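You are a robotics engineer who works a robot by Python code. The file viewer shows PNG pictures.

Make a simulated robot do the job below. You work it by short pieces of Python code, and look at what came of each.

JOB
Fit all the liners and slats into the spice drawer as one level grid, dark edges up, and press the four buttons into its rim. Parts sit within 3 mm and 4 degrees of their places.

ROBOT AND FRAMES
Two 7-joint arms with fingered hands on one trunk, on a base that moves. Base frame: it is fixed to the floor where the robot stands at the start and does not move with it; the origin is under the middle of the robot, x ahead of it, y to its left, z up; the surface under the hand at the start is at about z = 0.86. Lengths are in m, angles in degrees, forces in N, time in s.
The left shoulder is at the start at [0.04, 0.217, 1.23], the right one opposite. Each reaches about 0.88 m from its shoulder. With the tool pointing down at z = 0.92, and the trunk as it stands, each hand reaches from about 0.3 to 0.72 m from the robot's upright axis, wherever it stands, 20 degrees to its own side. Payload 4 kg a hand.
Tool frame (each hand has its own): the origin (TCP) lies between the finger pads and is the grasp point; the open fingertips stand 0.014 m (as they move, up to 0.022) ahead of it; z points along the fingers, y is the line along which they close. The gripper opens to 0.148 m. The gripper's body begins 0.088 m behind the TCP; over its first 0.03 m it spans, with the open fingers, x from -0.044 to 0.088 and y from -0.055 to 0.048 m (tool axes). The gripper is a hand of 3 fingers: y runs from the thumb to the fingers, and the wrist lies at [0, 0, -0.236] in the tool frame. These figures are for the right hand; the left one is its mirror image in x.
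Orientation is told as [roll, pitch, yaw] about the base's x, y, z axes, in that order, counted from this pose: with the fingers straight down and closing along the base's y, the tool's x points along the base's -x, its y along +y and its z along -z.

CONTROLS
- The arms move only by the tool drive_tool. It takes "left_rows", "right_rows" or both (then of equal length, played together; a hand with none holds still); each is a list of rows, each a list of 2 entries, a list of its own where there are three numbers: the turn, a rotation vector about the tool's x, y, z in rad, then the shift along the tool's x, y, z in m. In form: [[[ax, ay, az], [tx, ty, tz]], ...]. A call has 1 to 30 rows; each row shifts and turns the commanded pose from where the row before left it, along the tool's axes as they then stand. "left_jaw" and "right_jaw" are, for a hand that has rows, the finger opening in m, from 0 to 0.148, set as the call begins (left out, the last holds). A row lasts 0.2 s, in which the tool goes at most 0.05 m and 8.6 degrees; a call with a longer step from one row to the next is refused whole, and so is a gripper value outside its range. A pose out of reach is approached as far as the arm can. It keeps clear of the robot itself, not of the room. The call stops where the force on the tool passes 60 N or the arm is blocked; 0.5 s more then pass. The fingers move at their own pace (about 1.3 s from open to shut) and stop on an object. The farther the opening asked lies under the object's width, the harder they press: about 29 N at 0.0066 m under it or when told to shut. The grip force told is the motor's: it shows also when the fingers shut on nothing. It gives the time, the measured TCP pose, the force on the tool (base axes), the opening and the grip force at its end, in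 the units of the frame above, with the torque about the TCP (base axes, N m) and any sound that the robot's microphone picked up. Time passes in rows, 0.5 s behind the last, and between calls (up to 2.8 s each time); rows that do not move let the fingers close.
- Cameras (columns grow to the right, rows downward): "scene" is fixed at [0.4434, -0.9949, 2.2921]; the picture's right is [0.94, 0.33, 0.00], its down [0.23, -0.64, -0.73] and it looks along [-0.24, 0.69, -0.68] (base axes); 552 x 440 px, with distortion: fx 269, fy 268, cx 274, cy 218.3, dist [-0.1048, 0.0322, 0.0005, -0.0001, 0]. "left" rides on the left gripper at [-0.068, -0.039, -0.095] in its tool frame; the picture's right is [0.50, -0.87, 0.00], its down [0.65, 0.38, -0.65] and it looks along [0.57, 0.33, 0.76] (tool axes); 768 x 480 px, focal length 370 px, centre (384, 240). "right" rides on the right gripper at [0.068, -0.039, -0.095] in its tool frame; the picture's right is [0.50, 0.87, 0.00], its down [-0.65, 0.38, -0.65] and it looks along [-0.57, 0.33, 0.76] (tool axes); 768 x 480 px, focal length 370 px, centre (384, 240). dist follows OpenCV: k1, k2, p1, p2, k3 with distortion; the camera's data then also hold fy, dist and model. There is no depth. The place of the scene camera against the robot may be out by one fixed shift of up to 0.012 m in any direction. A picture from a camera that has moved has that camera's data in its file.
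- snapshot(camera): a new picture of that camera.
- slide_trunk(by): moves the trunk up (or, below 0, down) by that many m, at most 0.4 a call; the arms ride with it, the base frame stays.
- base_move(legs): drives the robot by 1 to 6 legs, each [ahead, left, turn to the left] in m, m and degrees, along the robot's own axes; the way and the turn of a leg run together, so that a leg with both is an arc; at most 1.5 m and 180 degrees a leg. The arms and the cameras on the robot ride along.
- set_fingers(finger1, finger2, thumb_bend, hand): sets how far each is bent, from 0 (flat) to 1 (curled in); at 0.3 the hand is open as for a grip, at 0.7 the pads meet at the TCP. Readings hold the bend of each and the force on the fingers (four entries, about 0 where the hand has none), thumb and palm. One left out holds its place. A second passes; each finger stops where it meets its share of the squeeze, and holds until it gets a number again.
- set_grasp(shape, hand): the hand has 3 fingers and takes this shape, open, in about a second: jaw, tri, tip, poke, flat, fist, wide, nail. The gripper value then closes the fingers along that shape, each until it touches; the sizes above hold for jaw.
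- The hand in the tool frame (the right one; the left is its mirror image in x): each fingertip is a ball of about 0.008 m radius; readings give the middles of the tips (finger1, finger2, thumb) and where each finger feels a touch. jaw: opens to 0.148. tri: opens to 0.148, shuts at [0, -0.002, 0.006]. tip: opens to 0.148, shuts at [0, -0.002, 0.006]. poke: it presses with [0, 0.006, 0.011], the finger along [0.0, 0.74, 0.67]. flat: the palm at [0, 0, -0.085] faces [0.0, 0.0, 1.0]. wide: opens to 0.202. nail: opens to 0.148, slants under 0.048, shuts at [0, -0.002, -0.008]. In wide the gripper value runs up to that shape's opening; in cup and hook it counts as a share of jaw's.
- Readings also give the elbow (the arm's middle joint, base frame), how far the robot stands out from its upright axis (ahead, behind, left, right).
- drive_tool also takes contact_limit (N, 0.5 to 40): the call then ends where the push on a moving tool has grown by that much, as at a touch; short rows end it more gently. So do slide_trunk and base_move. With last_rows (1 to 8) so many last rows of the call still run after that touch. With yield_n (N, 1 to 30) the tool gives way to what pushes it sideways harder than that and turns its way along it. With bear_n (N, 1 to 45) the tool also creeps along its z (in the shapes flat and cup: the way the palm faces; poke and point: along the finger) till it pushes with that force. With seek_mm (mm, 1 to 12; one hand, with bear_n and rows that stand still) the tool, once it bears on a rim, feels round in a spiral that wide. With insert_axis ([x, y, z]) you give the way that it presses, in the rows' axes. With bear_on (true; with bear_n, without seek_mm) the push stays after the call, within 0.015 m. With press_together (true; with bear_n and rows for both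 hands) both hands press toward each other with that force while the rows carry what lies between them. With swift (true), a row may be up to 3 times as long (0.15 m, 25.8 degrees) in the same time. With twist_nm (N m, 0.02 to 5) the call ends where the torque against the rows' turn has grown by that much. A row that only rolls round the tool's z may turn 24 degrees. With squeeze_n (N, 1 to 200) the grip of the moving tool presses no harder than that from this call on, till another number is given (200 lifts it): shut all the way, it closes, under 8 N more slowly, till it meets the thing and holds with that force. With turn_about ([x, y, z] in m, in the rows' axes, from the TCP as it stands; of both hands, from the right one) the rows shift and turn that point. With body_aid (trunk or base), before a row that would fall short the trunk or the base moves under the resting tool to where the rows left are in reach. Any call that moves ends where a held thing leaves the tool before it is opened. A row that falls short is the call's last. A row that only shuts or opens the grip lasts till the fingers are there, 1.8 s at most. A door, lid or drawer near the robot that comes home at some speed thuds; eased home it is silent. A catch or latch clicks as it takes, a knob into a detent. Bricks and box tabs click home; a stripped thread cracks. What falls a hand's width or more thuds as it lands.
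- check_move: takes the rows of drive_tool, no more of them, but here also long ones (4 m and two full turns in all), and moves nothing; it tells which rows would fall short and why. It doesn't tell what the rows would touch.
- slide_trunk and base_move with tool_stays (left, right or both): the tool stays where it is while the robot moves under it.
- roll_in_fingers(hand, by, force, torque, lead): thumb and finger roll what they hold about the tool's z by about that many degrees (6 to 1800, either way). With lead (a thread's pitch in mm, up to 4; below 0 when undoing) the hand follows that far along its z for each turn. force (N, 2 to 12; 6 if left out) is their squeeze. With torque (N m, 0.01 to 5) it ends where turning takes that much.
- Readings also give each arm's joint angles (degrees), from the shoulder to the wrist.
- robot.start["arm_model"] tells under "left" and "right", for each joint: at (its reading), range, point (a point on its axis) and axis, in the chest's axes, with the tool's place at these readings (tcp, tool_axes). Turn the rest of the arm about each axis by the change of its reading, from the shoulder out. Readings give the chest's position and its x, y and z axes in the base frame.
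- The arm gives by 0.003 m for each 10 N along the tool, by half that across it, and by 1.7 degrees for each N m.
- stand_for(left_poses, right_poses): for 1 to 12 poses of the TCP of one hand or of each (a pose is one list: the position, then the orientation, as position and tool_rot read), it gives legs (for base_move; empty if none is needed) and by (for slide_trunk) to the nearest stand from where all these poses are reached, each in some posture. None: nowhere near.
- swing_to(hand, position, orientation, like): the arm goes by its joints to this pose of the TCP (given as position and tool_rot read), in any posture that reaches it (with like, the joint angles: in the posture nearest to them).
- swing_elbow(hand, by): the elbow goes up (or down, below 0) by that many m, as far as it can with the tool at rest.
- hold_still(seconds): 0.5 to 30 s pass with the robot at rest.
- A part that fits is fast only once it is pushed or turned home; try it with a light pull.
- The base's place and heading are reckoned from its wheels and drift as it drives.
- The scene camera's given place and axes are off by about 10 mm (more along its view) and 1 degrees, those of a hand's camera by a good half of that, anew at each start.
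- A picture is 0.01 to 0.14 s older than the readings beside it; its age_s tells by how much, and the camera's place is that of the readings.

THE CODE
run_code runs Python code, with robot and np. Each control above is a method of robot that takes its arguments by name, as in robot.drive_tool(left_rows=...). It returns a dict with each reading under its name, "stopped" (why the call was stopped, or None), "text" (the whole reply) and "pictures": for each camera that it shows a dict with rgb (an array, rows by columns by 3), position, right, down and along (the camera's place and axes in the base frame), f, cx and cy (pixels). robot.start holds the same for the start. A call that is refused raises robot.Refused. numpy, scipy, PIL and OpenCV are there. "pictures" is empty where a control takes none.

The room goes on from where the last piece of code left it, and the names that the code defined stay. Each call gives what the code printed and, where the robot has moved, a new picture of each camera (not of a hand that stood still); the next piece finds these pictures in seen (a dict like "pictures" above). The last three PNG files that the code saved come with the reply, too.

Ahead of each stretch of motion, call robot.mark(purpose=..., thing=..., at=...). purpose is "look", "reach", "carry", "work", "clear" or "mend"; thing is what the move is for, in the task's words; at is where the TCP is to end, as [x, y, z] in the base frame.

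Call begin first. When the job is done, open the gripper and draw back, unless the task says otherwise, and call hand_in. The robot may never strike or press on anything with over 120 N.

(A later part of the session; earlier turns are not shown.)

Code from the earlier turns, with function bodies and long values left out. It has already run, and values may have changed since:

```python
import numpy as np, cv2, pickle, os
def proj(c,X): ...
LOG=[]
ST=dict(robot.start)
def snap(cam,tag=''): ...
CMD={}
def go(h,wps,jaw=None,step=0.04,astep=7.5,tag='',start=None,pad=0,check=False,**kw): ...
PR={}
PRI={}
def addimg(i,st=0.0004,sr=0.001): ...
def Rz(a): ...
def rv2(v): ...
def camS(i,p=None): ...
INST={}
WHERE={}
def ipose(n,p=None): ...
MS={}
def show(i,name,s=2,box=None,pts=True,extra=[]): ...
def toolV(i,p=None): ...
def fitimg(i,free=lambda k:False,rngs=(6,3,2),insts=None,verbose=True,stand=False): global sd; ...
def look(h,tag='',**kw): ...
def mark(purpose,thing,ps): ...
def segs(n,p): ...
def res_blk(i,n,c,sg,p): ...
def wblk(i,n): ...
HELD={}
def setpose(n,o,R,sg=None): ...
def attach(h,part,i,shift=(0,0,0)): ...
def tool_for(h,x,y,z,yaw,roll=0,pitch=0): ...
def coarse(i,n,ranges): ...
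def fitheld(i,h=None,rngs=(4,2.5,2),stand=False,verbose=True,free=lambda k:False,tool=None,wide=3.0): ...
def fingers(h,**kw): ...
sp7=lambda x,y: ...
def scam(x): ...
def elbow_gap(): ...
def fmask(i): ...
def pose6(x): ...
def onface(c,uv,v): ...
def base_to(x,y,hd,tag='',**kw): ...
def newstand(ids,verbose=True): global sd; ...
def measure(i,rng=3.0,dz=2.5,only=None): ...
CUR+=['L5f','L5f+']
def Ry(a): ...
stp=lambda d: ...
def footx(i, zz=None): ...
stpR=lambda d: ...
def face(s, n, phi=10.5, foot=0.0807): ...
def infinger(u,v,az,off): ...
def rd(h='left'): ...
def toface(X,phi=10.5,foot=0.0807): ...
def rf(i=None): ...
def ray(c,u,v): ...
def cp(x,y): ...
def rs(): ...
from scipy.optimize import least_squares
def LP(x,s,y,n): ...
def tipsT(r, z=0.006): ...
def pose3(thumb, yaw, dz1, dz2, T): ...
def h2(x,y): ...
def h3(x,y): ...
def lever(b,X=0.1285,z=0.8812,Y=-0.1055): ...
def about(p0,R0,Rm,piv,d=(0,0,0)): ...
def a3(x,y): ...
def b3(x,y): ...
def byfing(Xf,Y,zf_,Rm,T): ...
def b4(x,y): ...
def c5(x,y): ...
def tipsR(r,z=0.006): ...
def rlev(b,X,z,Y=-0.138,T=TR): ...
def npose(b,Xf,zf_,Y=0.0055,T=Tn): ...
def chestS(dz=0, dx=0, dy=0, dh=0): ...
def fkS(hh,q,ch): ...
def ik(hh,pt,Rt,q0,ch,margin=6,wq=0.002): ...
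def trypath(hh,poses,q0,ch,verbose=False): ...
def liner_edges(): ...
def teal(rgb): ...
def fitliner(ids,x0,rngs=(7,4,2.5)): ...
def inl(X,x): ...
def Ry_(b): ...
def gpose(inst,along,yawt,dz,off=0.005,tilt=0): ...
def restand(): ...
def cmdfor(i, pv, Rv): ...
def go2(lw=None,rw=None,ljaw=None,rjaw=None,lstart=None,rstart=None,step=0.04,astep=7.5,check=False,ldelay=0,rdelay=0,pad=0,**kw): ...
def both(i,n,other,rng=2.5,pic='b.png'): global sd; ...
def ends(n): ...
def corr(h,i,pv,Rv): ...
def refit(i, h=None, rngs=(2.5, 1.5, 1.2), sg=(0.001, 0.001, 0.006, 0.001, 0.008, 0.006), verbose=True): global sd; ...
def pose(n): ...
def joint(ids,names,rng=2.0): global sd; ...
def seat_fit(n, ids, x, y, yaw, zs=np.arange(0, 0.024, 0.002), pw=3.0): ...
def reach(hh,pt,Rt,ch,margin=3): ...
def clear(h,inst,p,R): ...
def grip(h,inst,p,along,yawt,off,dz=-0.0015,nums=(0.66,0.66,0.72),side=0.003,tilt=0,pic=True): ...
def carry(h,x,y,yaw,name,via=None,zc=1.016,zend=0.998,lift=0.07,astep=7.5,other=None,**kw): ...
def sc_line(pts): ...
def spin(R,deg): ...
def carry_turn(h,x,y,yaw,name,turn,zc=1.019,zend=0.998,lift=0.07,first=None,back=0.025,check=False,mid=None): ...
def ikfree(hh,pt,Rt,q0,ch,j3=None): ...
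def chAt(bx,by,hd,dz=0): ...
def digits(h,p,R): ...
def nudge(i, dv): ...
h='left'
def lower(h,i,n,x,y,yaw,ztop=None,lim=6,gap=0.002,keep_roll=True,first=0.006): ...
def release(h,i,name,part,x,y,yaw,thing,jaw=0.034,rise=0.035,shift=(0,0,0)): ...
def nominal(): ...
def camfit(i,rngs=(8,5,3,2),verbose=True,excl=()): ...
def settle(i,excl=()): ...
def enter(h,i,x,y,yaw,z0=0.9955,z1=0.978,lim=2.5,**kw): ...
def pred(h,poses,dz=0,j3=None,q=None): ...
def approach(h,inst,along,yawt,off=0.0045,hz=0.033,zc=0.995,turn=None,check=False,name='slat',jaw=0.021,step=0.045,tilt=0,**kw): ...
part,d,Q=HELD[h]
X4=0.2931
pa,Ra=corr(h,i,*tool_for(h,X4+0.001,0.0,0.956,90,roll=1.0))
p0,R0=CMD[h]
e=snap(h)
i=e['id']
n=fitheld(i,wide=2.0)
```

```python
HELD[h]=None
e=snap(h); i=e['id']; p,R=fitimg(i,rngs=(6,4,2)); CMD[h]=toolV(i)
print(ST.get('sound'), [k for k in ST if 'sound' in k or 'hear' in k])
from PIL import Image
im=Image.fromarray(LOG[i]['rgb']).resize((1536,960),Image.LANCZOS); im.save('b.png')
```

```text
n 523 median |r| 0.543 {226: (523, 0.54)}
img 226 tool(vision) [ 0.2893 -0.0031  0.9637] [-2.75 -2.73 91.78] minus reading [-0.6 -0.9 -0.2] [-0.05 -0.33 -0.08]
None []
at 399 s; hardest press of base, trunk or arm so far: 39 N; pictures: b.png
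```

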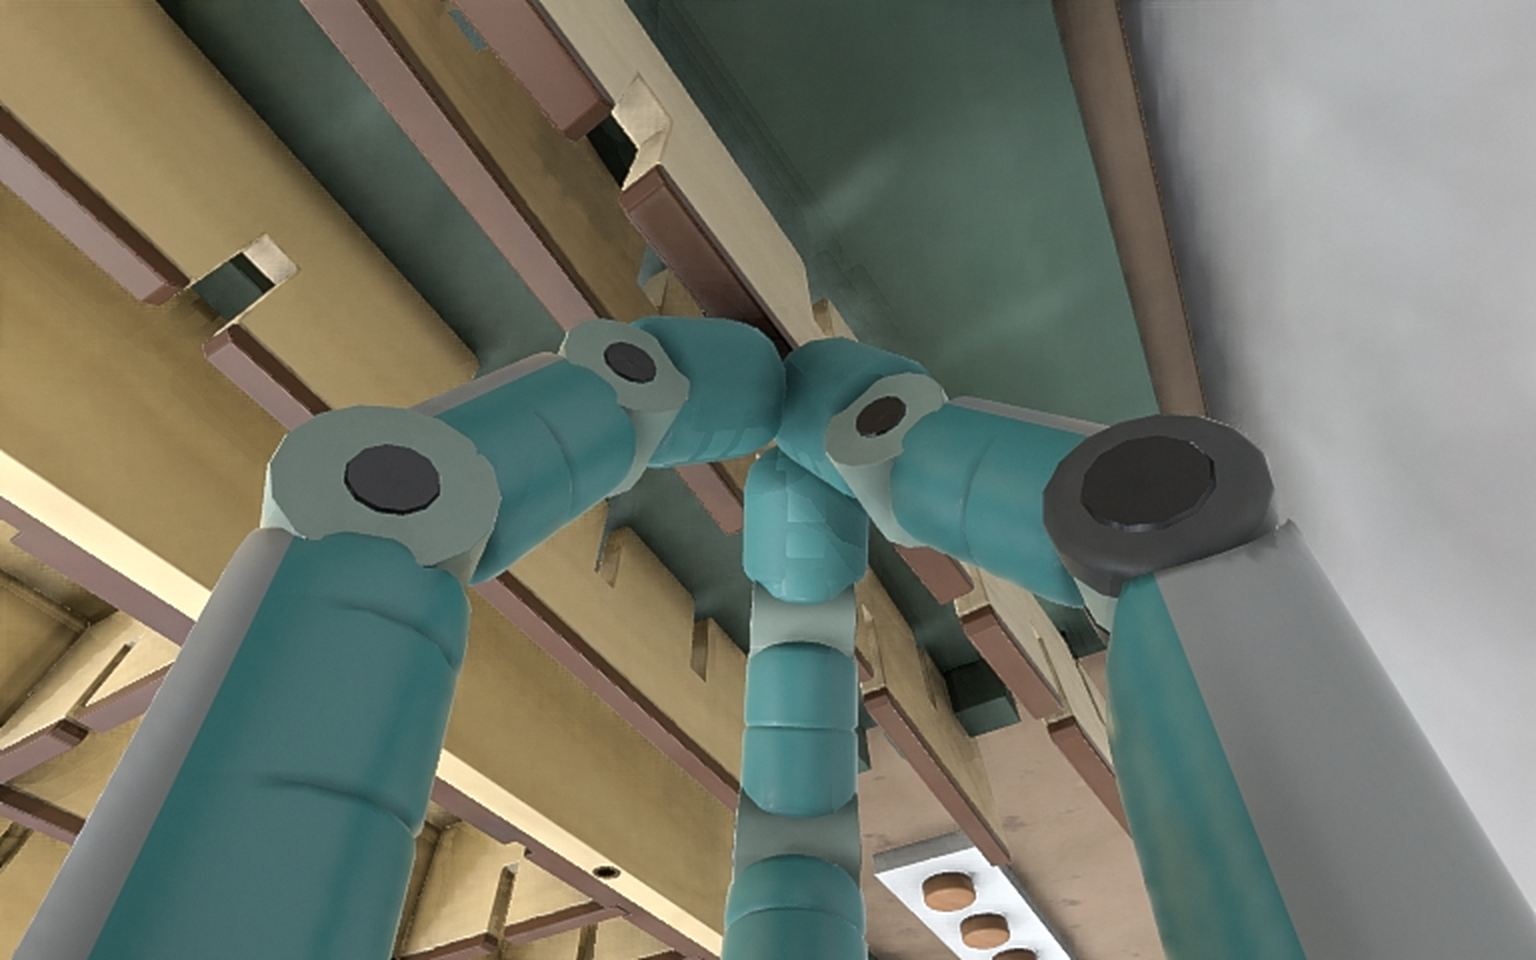

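```python
c=camS(i)
pts=np.array([[0.046,0,0],[-0.068,0,0],[-0.120,0,0]]); uv=np.array([[616,153],[967,605],[1055,719]])/2-0.25
def f(x):
    R_=Rz(x[3])@rv2([0,x[4],0]); return (proj(c,x[:3]+pts@R_.T)-uv).ravel()
s=least_squares(f,[0.293,0,0.945,np.pi/2,0]); print(np.round(s.x[:3],4),np.degrees(s.x[3:]),np.round(s.fun,1))
INST['L4b']='L4'; setpose('L4b',s.x[:3],Rz(s.x[3])@rv2([0,s.x[4],0]),(.004,.004,.02,.004,.05,.02))
for rng in (4,3,2): fitimg(i,free=lambda k:k.startswith('L4b.'),rngs=(rng,),insts=CUR+['L4b'],verbose=False)
pose('L4b'); r0=PR['L4b.roll']; sc=[]
for dr in np.radians(np.arange(-14,14.1,1)):
    PR['L4b.roll']=r0+dr; WHERE[i]=CUR+['L4b','L4b+']; sc.append((len(measure(i,2.0,only=['L4b+']).get('L4b+',[])),round(np.degrees(r0+dr),1)))
print(sc); PR['L4b.roll']=PRI['L4b.roll']=np.radians(max(sc)[1])
for rng in (3,2): fitimg(i,free=lambda k:k.startswith('L4b.'),rngs=(rng,),insts=CUR+['L4b','L4b+'],verbose=False)
pose('L4b'); ends('L4b'); show(i,'a.png',2); print(np.round(digits(h,*toolV(i))[:,0],4))
```

```text
[ 0.2943 -0.0045  0.9428] [ 9.57282812e+01 -1.07563175e-02] [ 0.  -0.  -0.1  0.1  0.1 -0. ]
L4b [ 0.2939 -0.0039  0.944 ] yaw/roll/pitch [ 9.58e+01 -5.50e-01  7.00e-02]
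[(9, np.float64(-14.5)), (9, np.float64(-13.5)), (9, np.float64(-12.5)), (7, np.float64(-11.5)), (7, np.float64(-10.5)), (9, np.float64(-9.5)), (14, np.float64(-8.5)), (17, np.float64(-7.5)), (21, np.float64(-6.5)), (24, np.float64(-5.5)), (31, np.float64(-4.5)), (35, np.float64(-3.5)), (41, np.float64(-2.5)), (45, np.float64(-1.5)), (103, np.float64(-0.5)), (104, np.float64(0.5)), (37, np.float64(1.5)), (28, np.float64(2.5)), (28, np.float64(3.5)), (25, np.float64(4.5)), (31, np.float64(5.5)), (33, np.float64(6.5)), (20, np.float64(7.5)), (27, np.float64(8.5)), (41, np.float64(9.5)), (50, np.float64(10.5)), (83, np.float64(11.5)), (116, np.float64(12.5)), (75, np.float64(13.5))]
L4b [ 0.2936 -0.0041  0.9429] yaw/roll/pitch [95.98 12.29  0.48]
bottom ends [ 0.3053 -0.2357  0.8862] [0.2567 0.2239 0.8824]
[[ 0.289   0.0069  0.9585]
 [ 0.2904 -0.0141  0.9579]
 [ 0.2983 -0.0019  0.9576]]
at 399 s; hardest press of base, trunk or arm so far: 39 N; pictures: a.png
```

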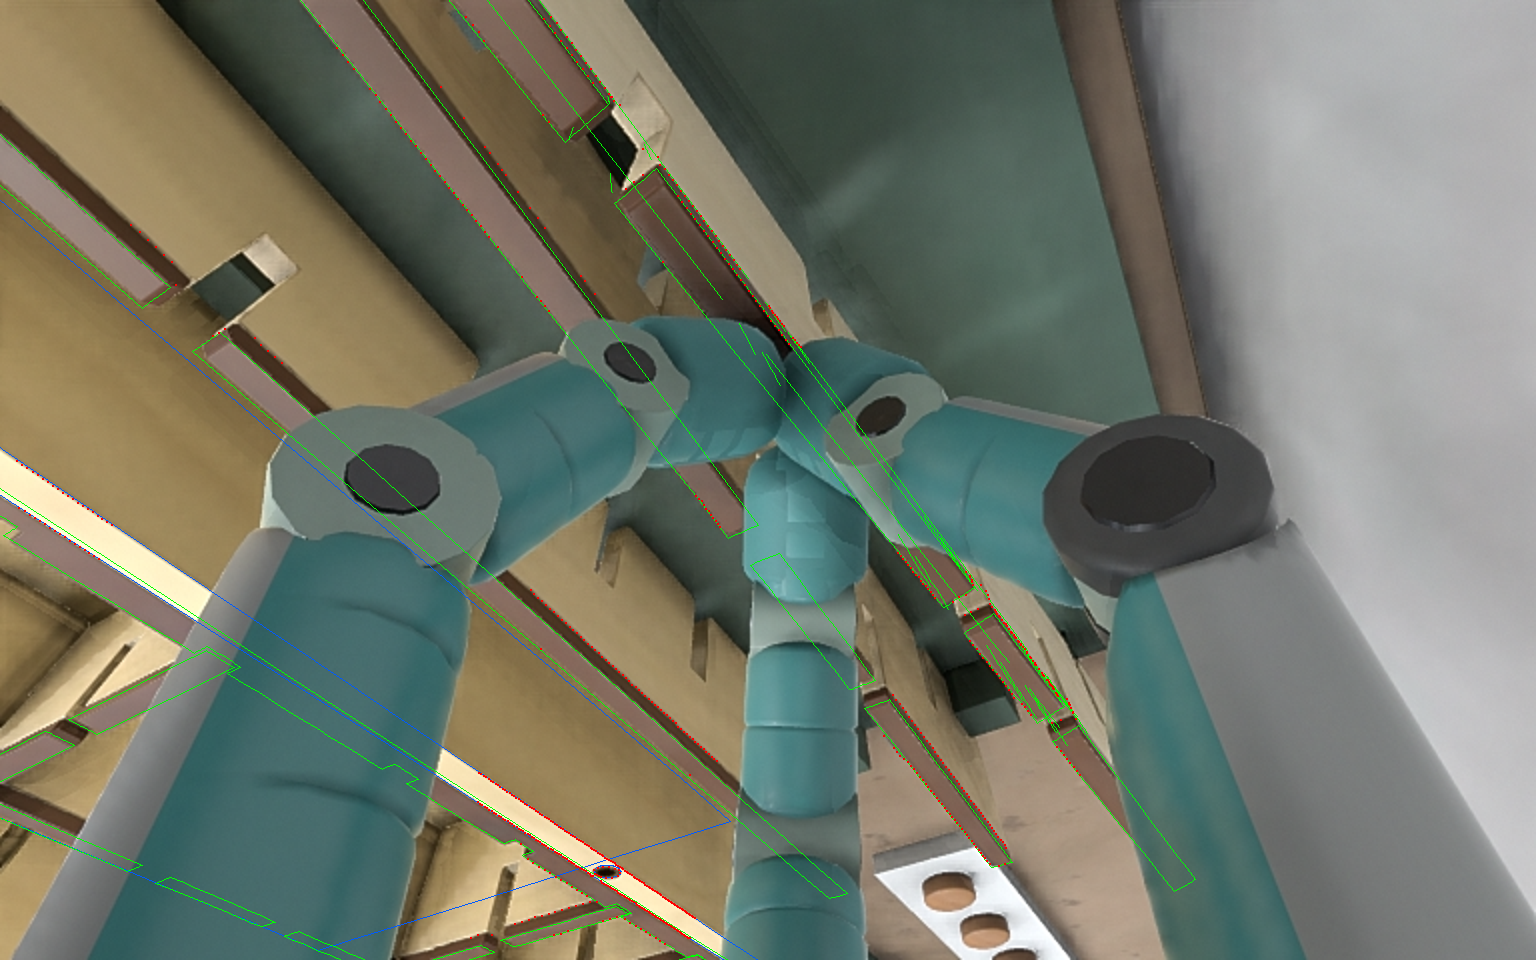

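```python
PR['L4b.roll']=PRI['L4b.roll']=0
for rng in (3,2,1.5): fitimg(i,free=lambda k:k.startswith('L4b.'),rngs=(rng,),insts=CUR+['L4b','L4b+'],verbose=False)
pose('L4b'); ends('L4b'); CUR.append('L4b')
yw=np.degrees(PR['L4b.yaw'])
pg,Rg=gpose('L4b',0,yw,0.024,off=0.0048,tilt=-1.5)
mark('mend','long slat',pg-[0,0,0.029])
p0,R0=CMD[h]
r=go(h,[(p0+[0,0,0.003],R0,0.003),(pg,Rg,0.003)],start=CMD[h],astep=2.5,jaw=0.023)
i,p,R=look(h,free=lambda k:k.startswith('L4b.'),rngs=(6,4,2)); pose('L4b'); clear(h,'L4b',p,R); show(i,'a.png',2); print('vision-cmd',np.round((p-CMD[h][0])*1e3,1))
```

```text
L4b [ 0.2936 -0.004   0.9429] yaw/roll/pitch [ 9.589e+01 -9.000e-02  4.300e-01]
bottom ends [ 0.3175 -0.2343  0.8846] [0.27   0.2254 0.8812]
t 400.6 left [0.9108, 0.2107, 0.9664] [1.9, 0.0, 92.9] F [-0.3, 0.2, 0.7] T [0.0, -0.03, -0.01] w 0.023 gf 0.0 q [94.5, 48.9, -101.4, 39.7, -115.6, 107.5, -15.4] chest z 1.1998 stopped: None
    left joints allow a turn about the tool's z of: [150.0, -190.0]
    hardest press of base, trunk or arm so far: 39 N
    stops so far: 4
n 986 median |r| 0.236 {227: (986, 0.24)}
img 227 tool(vision) [ 0.2876 -0.0048  0.9654] [ 1.8   0.13 95.94] minus reading [-0.1 -1.3 -1. ] [-0.1   0.13  0.08]
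L4b [ 0.2935 -0.0037  0.9433] yaw/roll/pitch [ 9.585e+01 -1.810e+00  8.000e-02]
  tip along 16.5  gap 4.4  height 17.1
  tip along -17.4  gap 3.3  height 17.1
  tip along -0.7  gap 1.4  height 14.6
vision-cmd [-1.2 -0.3 -1.5]
at 401 s; hardest press of base, trunk or arm so far: 39 N; pictures: scene, left, a.png
```

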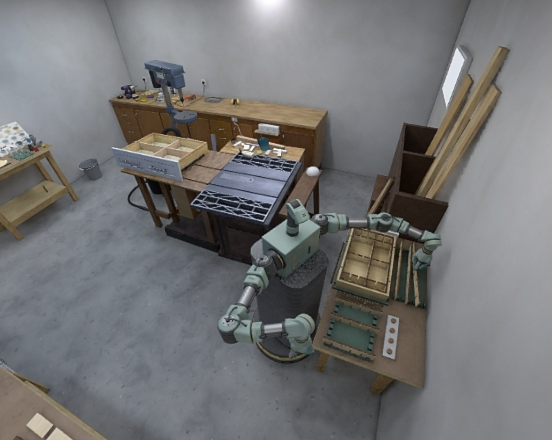

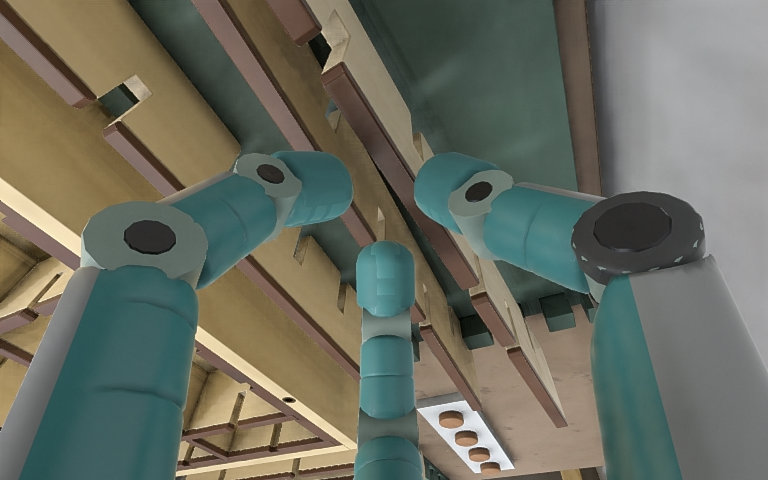

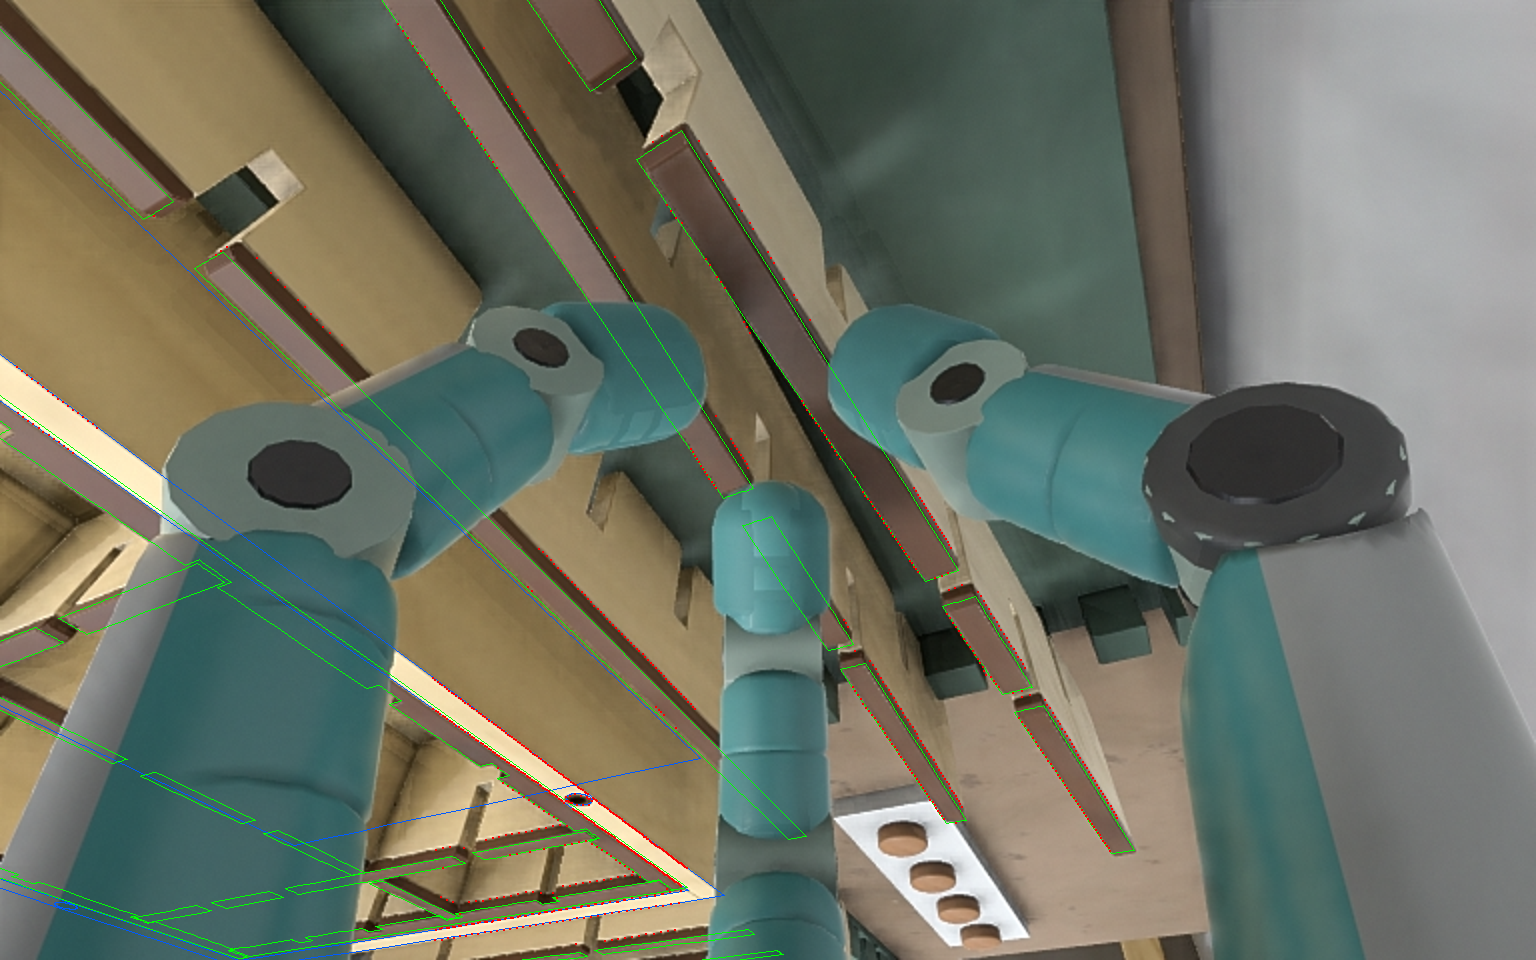

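```python
PR['L4b.roll']=0
o,Q=ipose('L4b'); setpose('L4',o,Q,(.001,.001,.005,.001,.02,.005)); CUR.remove('L4b'); CUR.append('L4')
yw=np.degrees(PR['L4.yaw'])
res=grip(h,'L4',p,0,yw,0.0046,dz=-0.005,tilt=-1.5,side=0.005); print(res)
if res: i,n=res
```

```text
t 402.7 left [0.9191, 0.2088, 0.9396] [1.9, 0.0, 92.9] F [0.0, 1.2, -0.2] T [-0.02, -0.03, -0.01] w 0.0229 gf 0.2 q [90.6, 45.9, -100.3, 32.7, -113.9, 104.6, -18.0] chest z 1.1998 stopped: None
    left joints allow a turn about the tool's z of: [150.0, -190.0]
    hardest press of base, trunk or arm so far: 39 N
    stops so far: 4
tips [[-0.017, 0.0106, 0.0058], [0.0169, 0.0096, 0.0058], [0.0002, -0.019, 0.0065]] w 0.0229 ff [0.0, 0.0, 0.0, 0.1, 0.1, 0.0] bend [0.64, 0.64, 0.64]
t 404.0 left [0.9198, 0.2099, 0.9391] [1.9, 0.0, 92.9] F [0.1, -0.6, 0.4] T [0.01, 0.02, -0.02] w 0.0077 gf 21.9 q [90.6, 45.9, -100.3, 32.7, -113.9, 104.6, -18.0] chest z 1.1997 stopped: None
    hardest press of base, trunk or arm so far: 39 N
    stops so far: 4
   tips [[-0.0142, 0.0084, 0.0065], [0.0142, 0.0094, 0.0066], [-0.0003, -0.0095, 0.0052]] ff [11.1, 11.2, 0.0, 0.0, 22.0, 0.0] bend [0.65, 0.65, 0.68] [[-0.0134, 0.0044, 0.005], [0.0127, 0.0044, 0.0066], [0.0002, -0.0047, 0.005]]
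  coarse 0.57 (array([-0.25,  0.5 ]), 0.001) 0.63 [-0.2 -0.3] [ 0.0004  0.     -0.001 ]
n 778 median |r| 0.142 {228: (778, 0.14)}
img 228 tool(vision) [ 0.2956 -0.0038  0.9383] [1.680e+00 2.000e-02 9.577e+01] minus reading [-1.1  0.  -0.8] [-0.22  0.02 -0.09]
  held L4h228 at [ 0.2947 -0.0047  0.9433] yaw/roll/pitch [95.38 -1.77  0.3 ] sd [0.14, 0.1, 0.27, 0.05, 0.09, 0.1] in tool [ 0.0008  0.0012 -0.0049] n [125, 152]
(228, 'L4h228')
at 404 s; hardest press of base, trunk or arm so far: 39 N; pictures: scene, left, a.png
```

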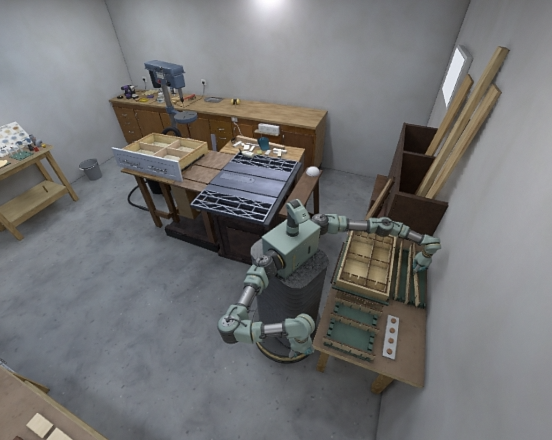

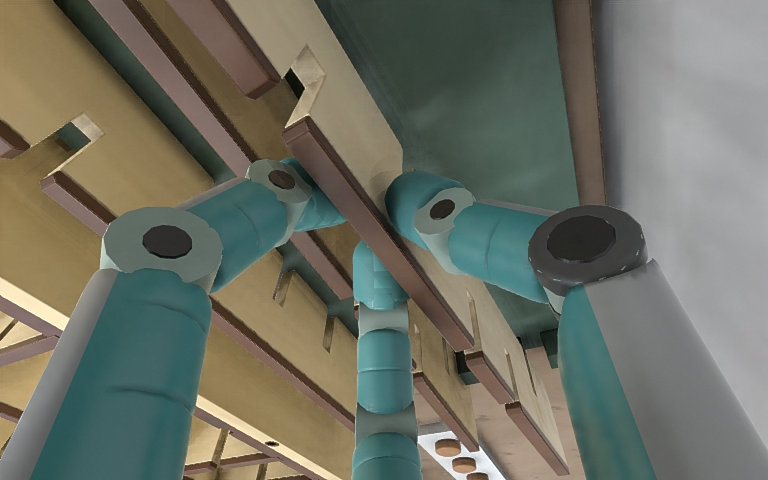

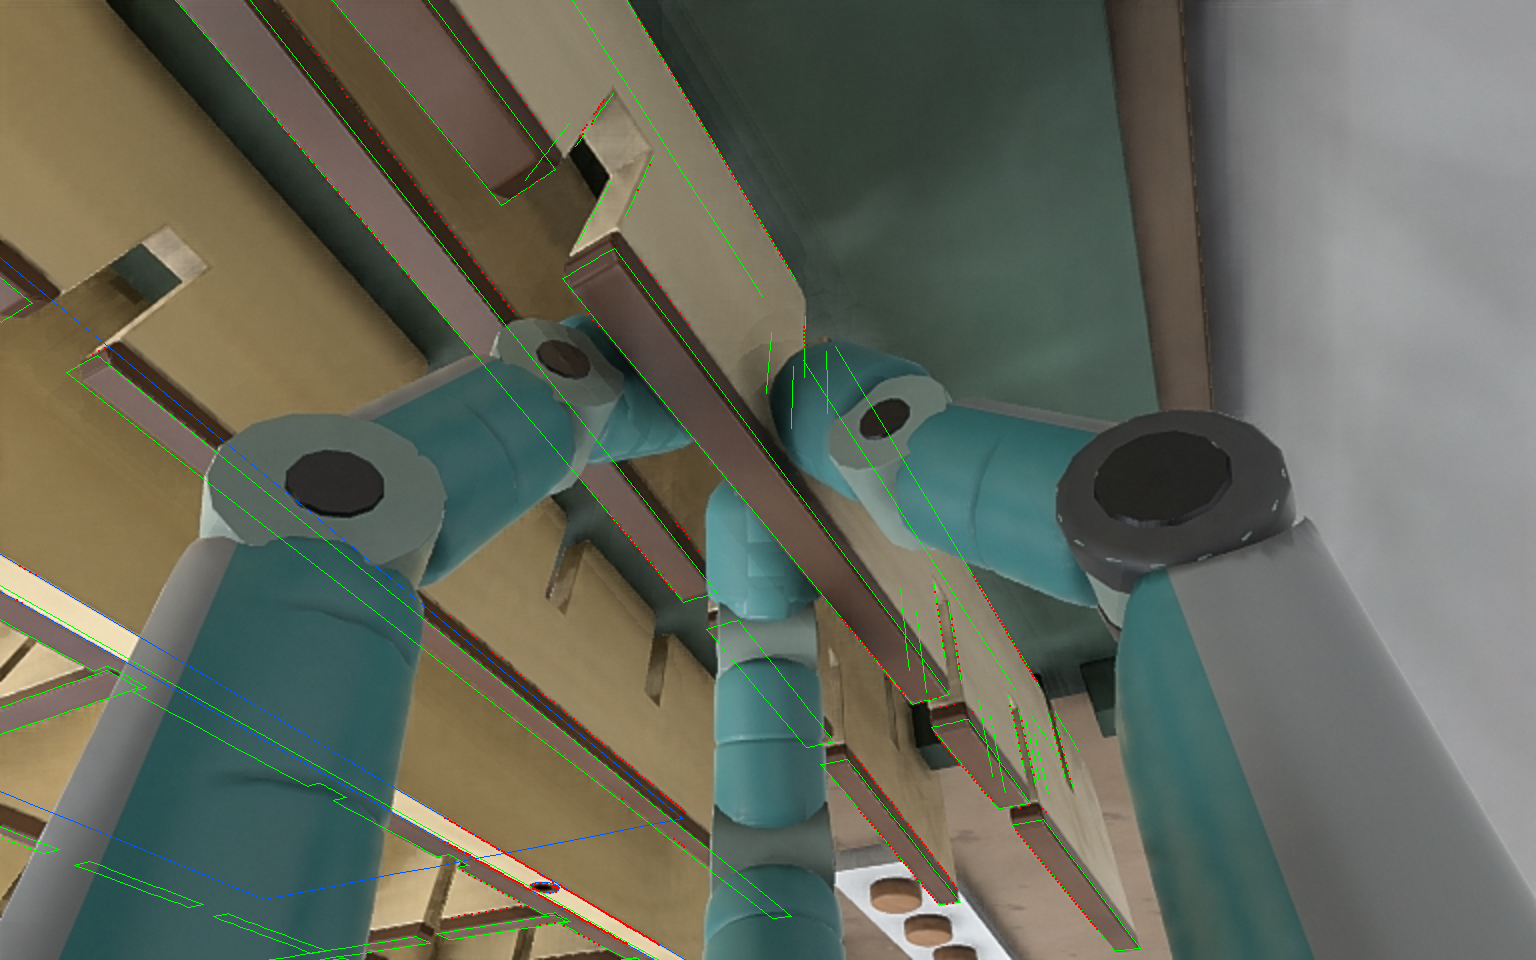

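```python
i,n=carry(h,-0.0816,0.0,90,'long slat',lift=0.055); print('vision-cmd',np.round((toolV(i)[0]-CMD[h][0])*1e3,1))
```

```text
t 408.4 left [0.5425, 0.2331, 0.9933] [3.7, 0.2, 87.7] F [-0.2, -0.4, -1.2] T [-0.04, 0.02, -0.01] w 0.0075 gf 22.9 q [108.6, 98.2, -97.7, 141.6, -123.1, 124.2, 24.6] chest z 1.194 stopped: None
    left joints allow a turn about the tool's z of: [200.0, -150.0]
    hardest press of base, trunk or arm so far: 39 N
    stops so far: 4
tips [[-0.0142, 0.0084, 0.0065], [0.0142, 0.0094, 0.0066], [-0.0003, -0.0095, 0.0052]] w 0.0075 ff [11.2, 11.4, 0.0, 0.1, 22.7, 0.1] bend [0.65, 0.66, 0.68]
left_touch: [[-0.0135, 0.0031, 0.0057], [0.0134, 0.0038, 0.006], [0.0008, -0.0041, 0.0045]]
  coarse 0.55 (array([ 0. , -0.2]), 0) 0.56 [0.2 0.3] [ 0.0004 -0.001   0.    ]
n 1049 median |r| 0.271 {229: (1049, 0.27)}
img 229 tool(vision) [-0.081   0.0013  0.9932] [3.620e+00 4.000e-02 9.066e+01] minus reading [ 0.2  1.5 -0.1] [-0.08 -0.16 -0.  ]
  held L4h229 at [-8.160e-02  8.000e-04  9.989e-01] yaw/roll/pitch [ 9.014e+01 -9.200e-01 -7.000e-02] sd [0.1, 0.07, 0.15, 0.04, 0.08, 0.07] in tool [ 0.0006  0.0009 -0.0057] n [202, 167]
bottom ends [-0.0801 -0.2303  0.9386] [-0.0812  0.2319  0.9392]
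vision-cmd [-0.3  0.5  0.1]
at 408 s; hardest press of base, trunk or arm so far: 39 N; pictures: scene, left, a.png
```

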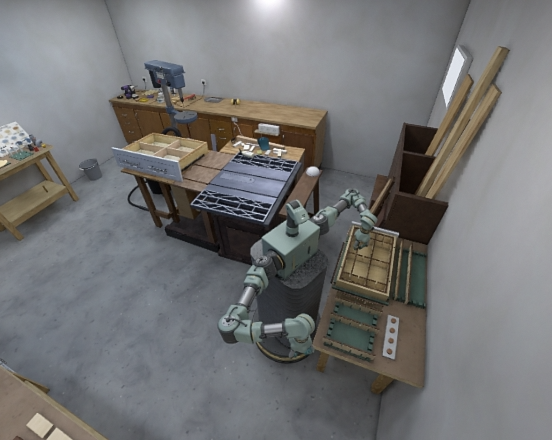

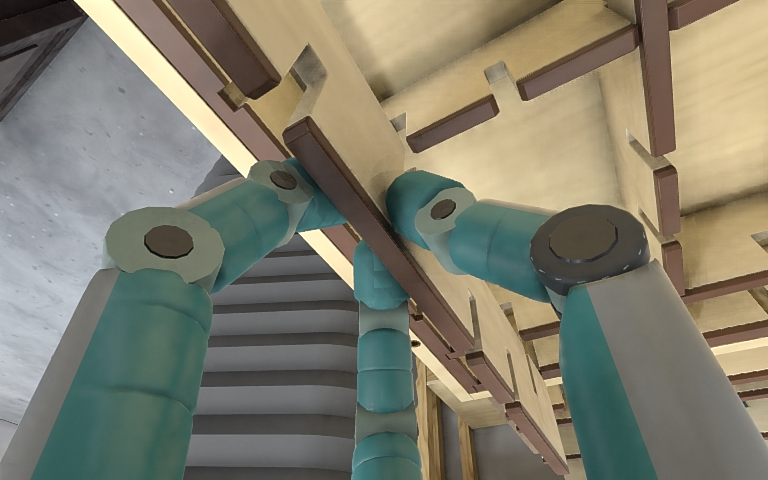

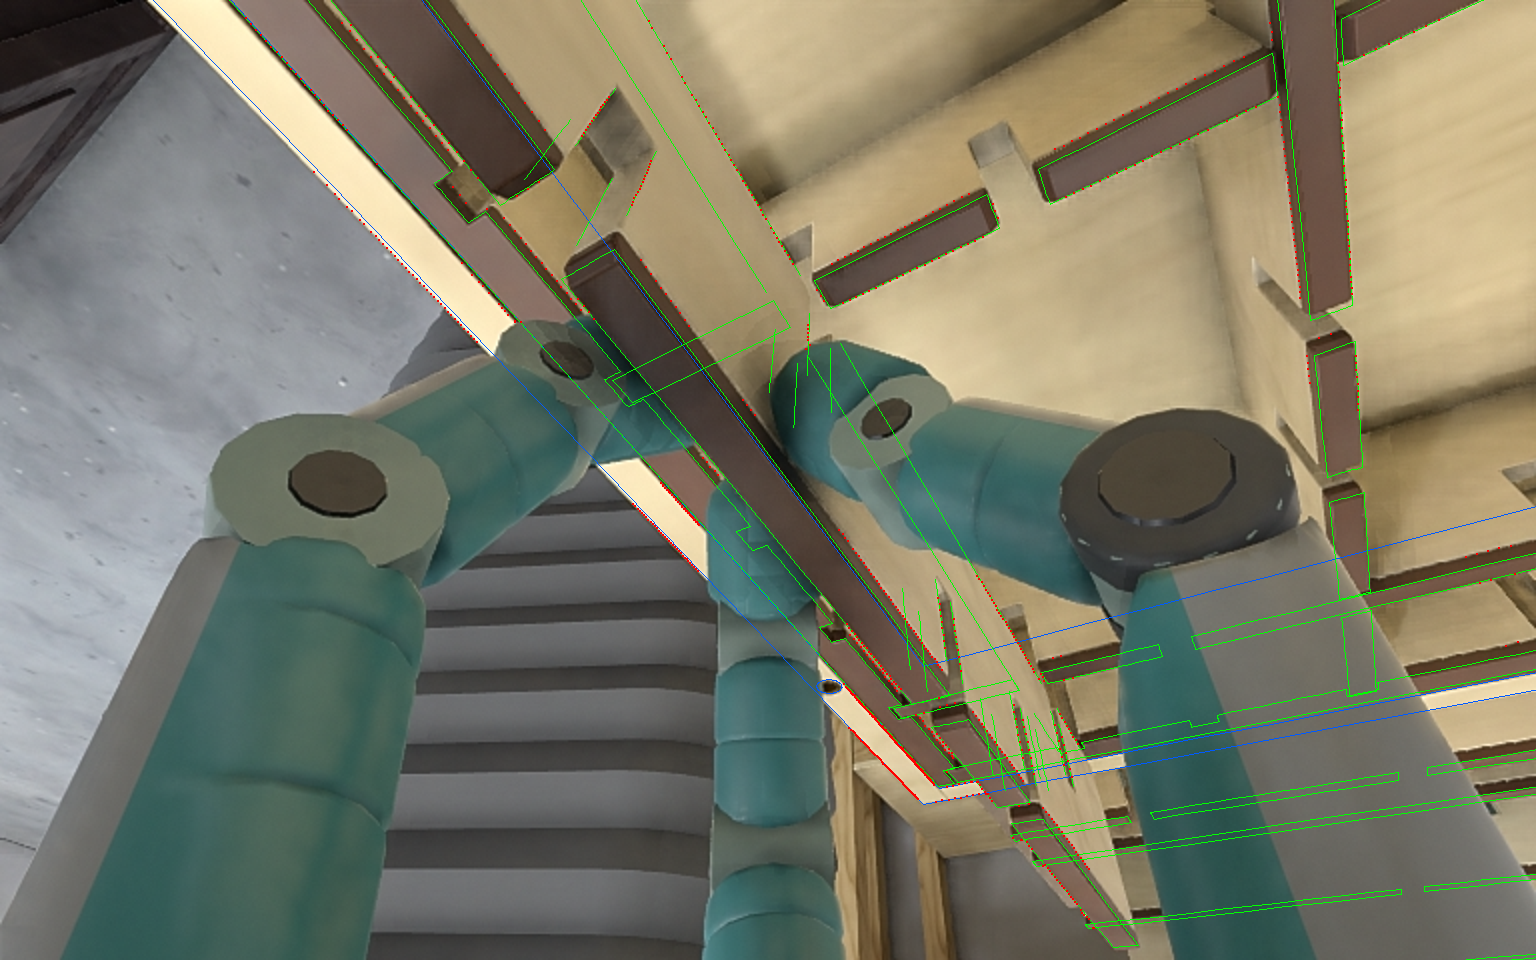

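```python
i,n,r=enter(h,i,-0.0819,0.0,90)
```

```text
t 410.9 left [0.544, 0.2334, 0.9714] [4.5, -0.2, 87.3] F [-2.1, -0.7, -0.4] T [0.08, 0.06, 0.02] w 0.0074 gf 23.5 q [107.8, 97.8, -101.6, 141.1, -124.0, 120.6, 25.9] chest z 1.1899 stopped: None
    left joints allow a turn about the tool's z of: [200.0, -150.0]
    hardest press of base, trunk or arm so far: 39 N
    stops so far: 4
tips [[-0.0142, 0.0084, 0.0065], [0.0142, 0.0094, 0.0066], [-0.0003, -0.0095, 0.0052]] w 0.0074 ff [12.7, 11.0, 0.0, 0.0, 22.4, 0.0] bend [0.66, 0.66, 0.68]
left_touch: [[-0.014, 0.0028, 0.0058], [0.0138, 0.0028, 0.0061], [-0.001, -0.0058, 0.0058]]
  coarse 0.5 (array([ 1. , -0.6]), -0.0005) 0.53 [0.2 0.3] [ 0.0004 -0.001  -0.001 ]
n 1084 median |r| 0.398 {230: (1084, 0.4)}
img 230 tool(vision) [-8.050e-02  2.000e-04  9.713e-01] [ 4.45 -0.13 90.32] minus reading [-0.7 -0.  -0.1] [-0.05  0.07  0.06]
  held L4h230 at [-8.030e-02 -9.000e-04  9.772e-01] yaw/roll/pitch [90.18  2.3  -2.24] sd [0.11, 0.07, 0.17, 0.04, 0.1, 0.08] in tool [ 0.0012  0.0003 -0.0059] n [164, 156]
bottom ends [-0.0822 -0.2295  0.9083] [-0.0833  0.2323  0.9263]
vision-cmd [ 0.6  0.2 -0.9]
at 411 s; hardest press of base, trunk or arm so far: 39 N; pictures: scene, left, a.png
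```

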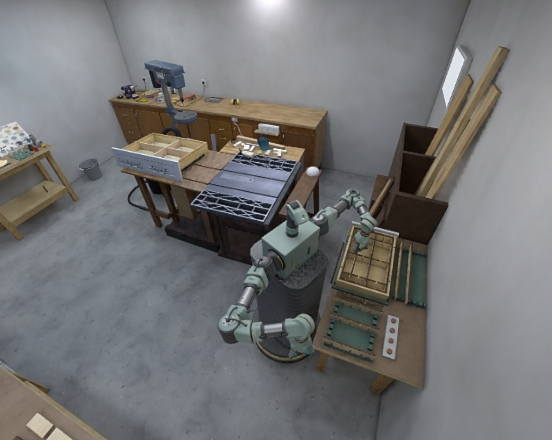

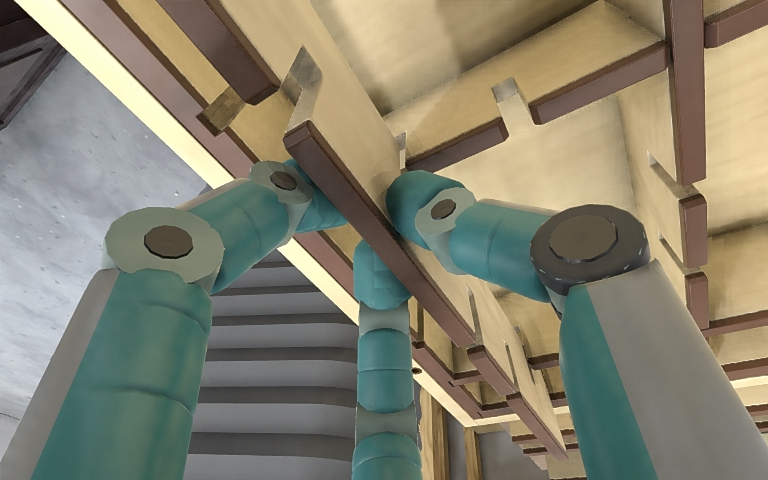

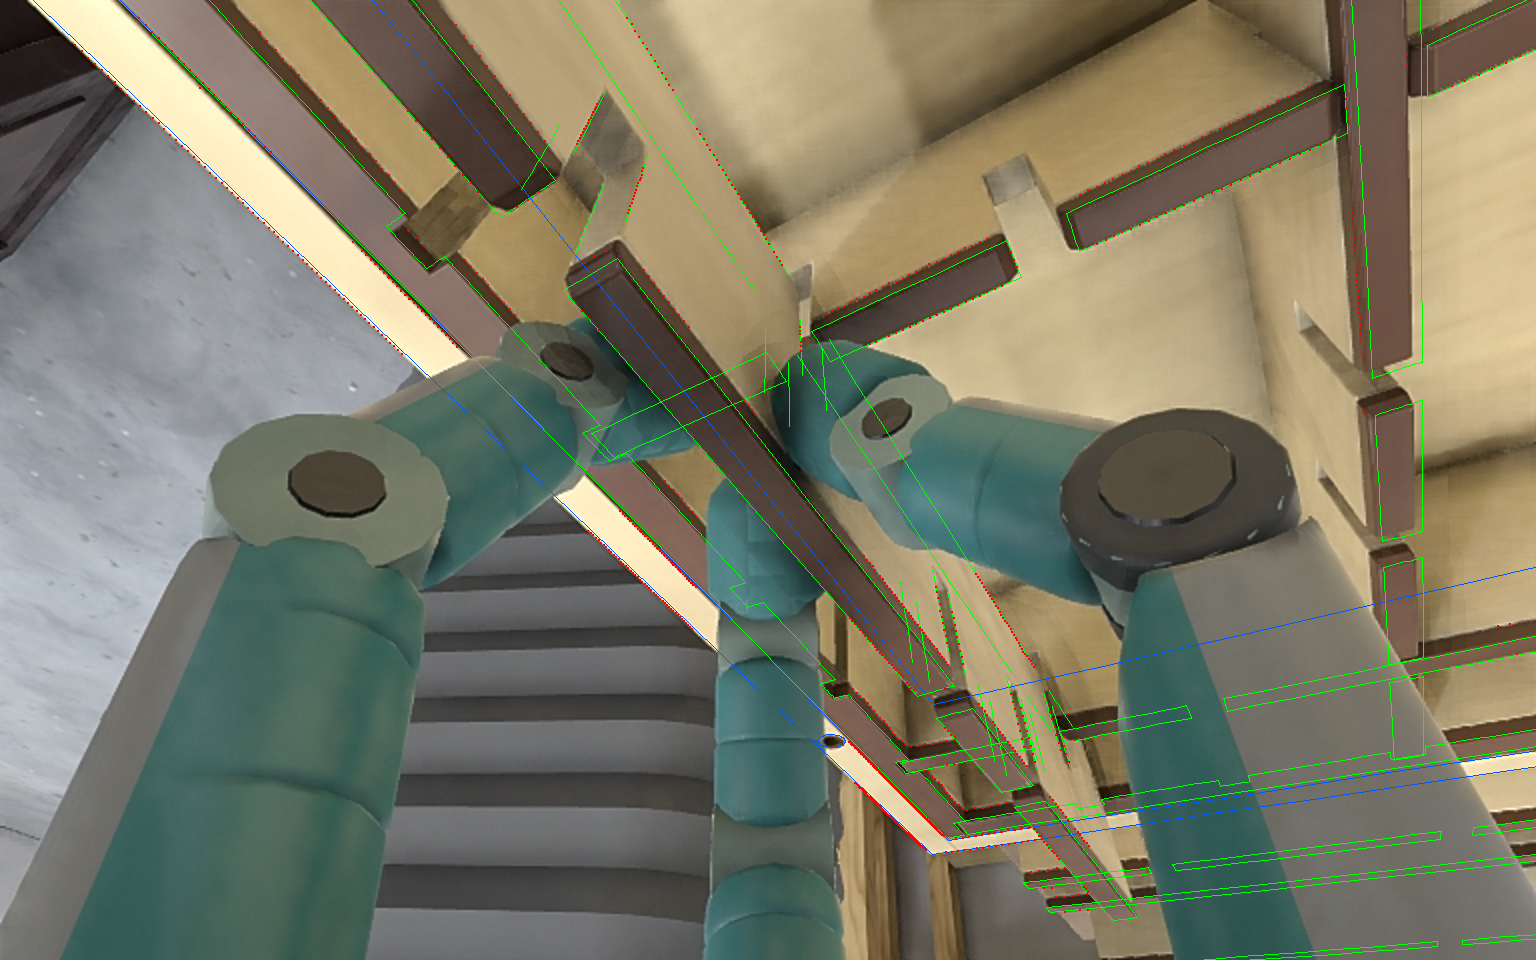

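```python
i,n,r=lower(h,i,n,-0.0823,0.0,90,ztop=0.966,lim=4,first=0.003)
```

```text
ztop 0.966
t 412.5 left [0.541, 0.2334, 0.962] [4.7, 2.2, 87.3] F [-0.1, 0.3, -0.5] T [0.01, 0.01, 0.01] w 0.0074 gf 22.8 q [107.1, 100.0, -103.2, 140.9, -122.7, 116.0, 25.9] chest z 1.1899 stopped: None
    left joints allow a turn about the tool's z of: [200.0, -150.0]
    hardest press of base, trunk or arm so far: 39 N
    stops so far: 4
tips [[-0.0132, 0.0081, 0.0055], [0.0133, 0.0089, 0.0056], [-0.0003, -0.0095, 0.0052]] w 0.0074 ff [11.8, 11.1, 0.0, 0.0, 23.2, 0.0] bend [0.66, 0.66, 0.68]
left_touch: [[-0.0145, 0.0025, 0.0054], [0.0135, 0.0033, 0.0067], [-0.0001, -0.0043, 0.0044]]
  coarse 0.51 (array([-0.25,  1.  ]), 0) 0.55 [-0.2  0. ] [-0.0004  0.001   0.001 ]
n 938 median |r| 0.315 {231: (938, 0.31)}
img 231 tool(vision) [-0.0829 -0.0021  0.9601] [ 4.62  2.13 90.32] minus reading [-0.1 -2.1 -1.9] [-0.08 -0.07  0.07]
  held L4h231 at [-0.0831 -0.0025  0.9659] yaw/roll/pitch [90.17  0.39  1.47] sd [0.1, 0.15, 0.15, 0.04, 0.1, 0.07] in tool [ 0.0006  0.0007 -0.0057] n [174, 148]
bottom ends [-0.0828 -0.235   0.9119] [-0.0842  0.227   0.9   ]
at 412 s; hardest press of base, trunk or arm so far: 39 N; pictures: scene, left, a.png
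```

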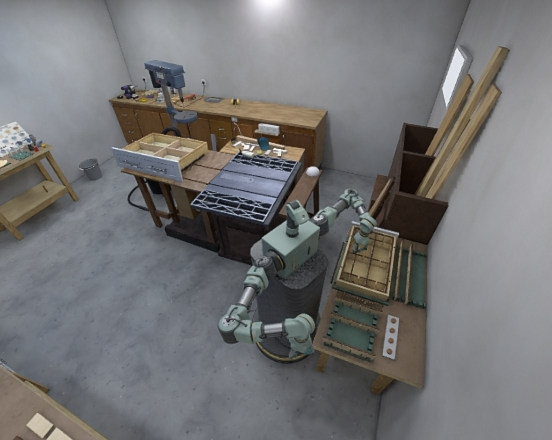

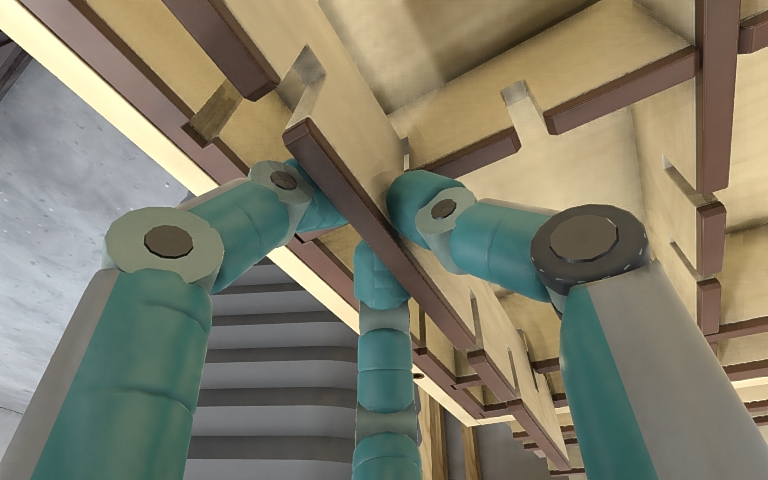

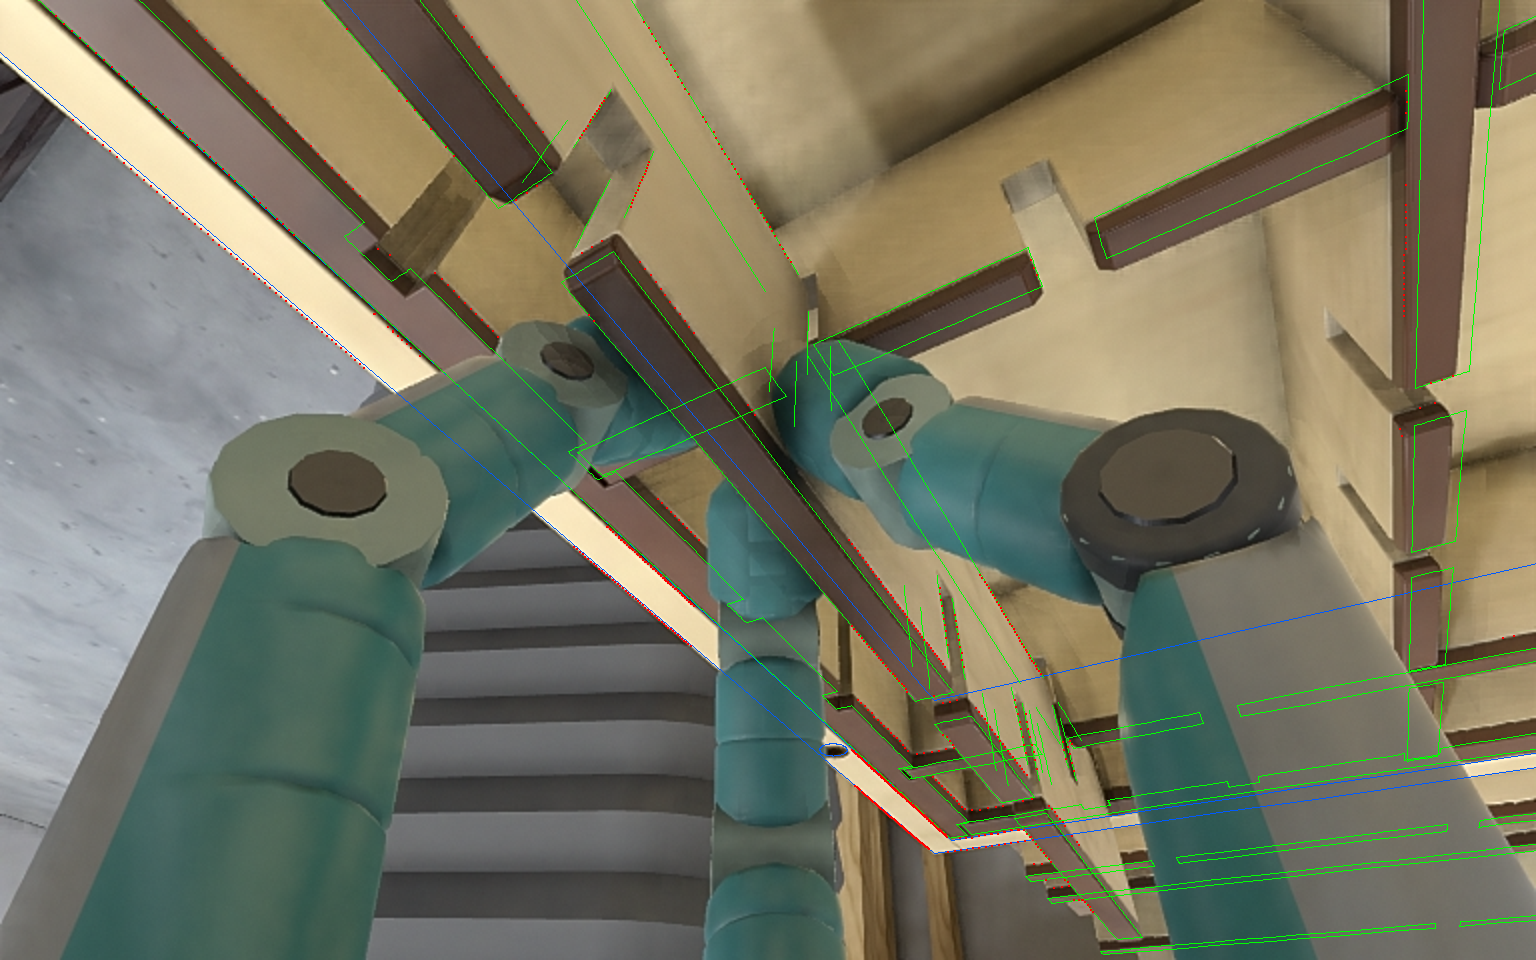

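```python
import itertools,time
def camscore(i,insts,rng=2.0):
    WHERE[i]=list(insts); MS[i]=measure(i,rng); c=camS(i); s=0
    for n_ in MS[i]:
        if len(MS[i][n_])==0 or (n_!='D' and n_ not in insts): continue
        r=res_blk(i,n_,c,segs(n_,PR),PR); s+=(wblk(i,n_)*np.exp(-r**2/2/0.8**2)).sum()
    return s
def camsearch(i,insts=None,d=0.0022,verbose=True,hide=()):
    insts=list(CUR) if insts is None else insts
    if f'i{i}_tx' not in PR: addimg(i,0.0007,0.0014)
    ks=[f'i{i}_{a}' for a in('tx','ty','tz','rx','ry','rz')]; R=camS(i); Rc=np.stack([R['right'],R['down'],R['along']],1)
    cands=[[PR[k] for k in ks]]+[list(Rc.T@np.array(v)*d)+[0,0,0] for v in [(0,0,0),(1,0,0),(-1,0,0),(0,1,0),(0,-1,0),(1,1,0),(1,-1,0),(-1,1,0),(-1,-1,0)]]
    out=[]
    for cnd in cands:
        for k,v in zip(ks,cnd): PR[k]=v
        fitimg(i,rngs=(5,3,2),insts=insts,verbose=False); out.append((camscore(i,insts),[PR[k] for k in ks]))
    out.sort(key=lambda t:-t[0])
    for k,v in zip(ks,out[0][1]): PR[k]=v
    if verbose: print('scores',[round(o[0]) for o in out])
    return fitimg(i,rngs=(2,),insts=insts,verbose=verbose)
t=time.time(); camsearch(i); print(time.time()-t)
n=refit(i); ends(n); show(i,'a.png',2)
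```

```text
scores [662, 548, 548, 548, 547, 450, 450, 450, 430, 421]
n 765 median |r| 0.469 {231: (765, 0.47)}
img 231 tool(vision) [-0.0818  0.0017  0.9615] [ 4.62  2.16 90.37] minus reading [ 1.   1.6 -0.5] [-0.08 -0.04  0.12]
4.337636232376099
n 999 median |r| 0.264 {231: (999, 0.26)}
img 231 tool(vision) [-0.0818  0.0017  0.9614] [ 4.61  2.14 90.38] minus reading [ 1.   1.6 -0.6] [-0.09 -0.06  0.12]
  held L4h231 at [-0.0821  0.0012  0.9672] yaw/roll/pitch [90.24  0.37  1.5 ] in tool [ 0.0007  0.0007 -0.0057] n [173, 158]
bottom ends [-0.0815 -0.2314  0.9133] [-0.0834  0.2306  0.9011]
at 412 s; hardest press of base, trunk or arm so far: 39 N; pictures: a.png
```

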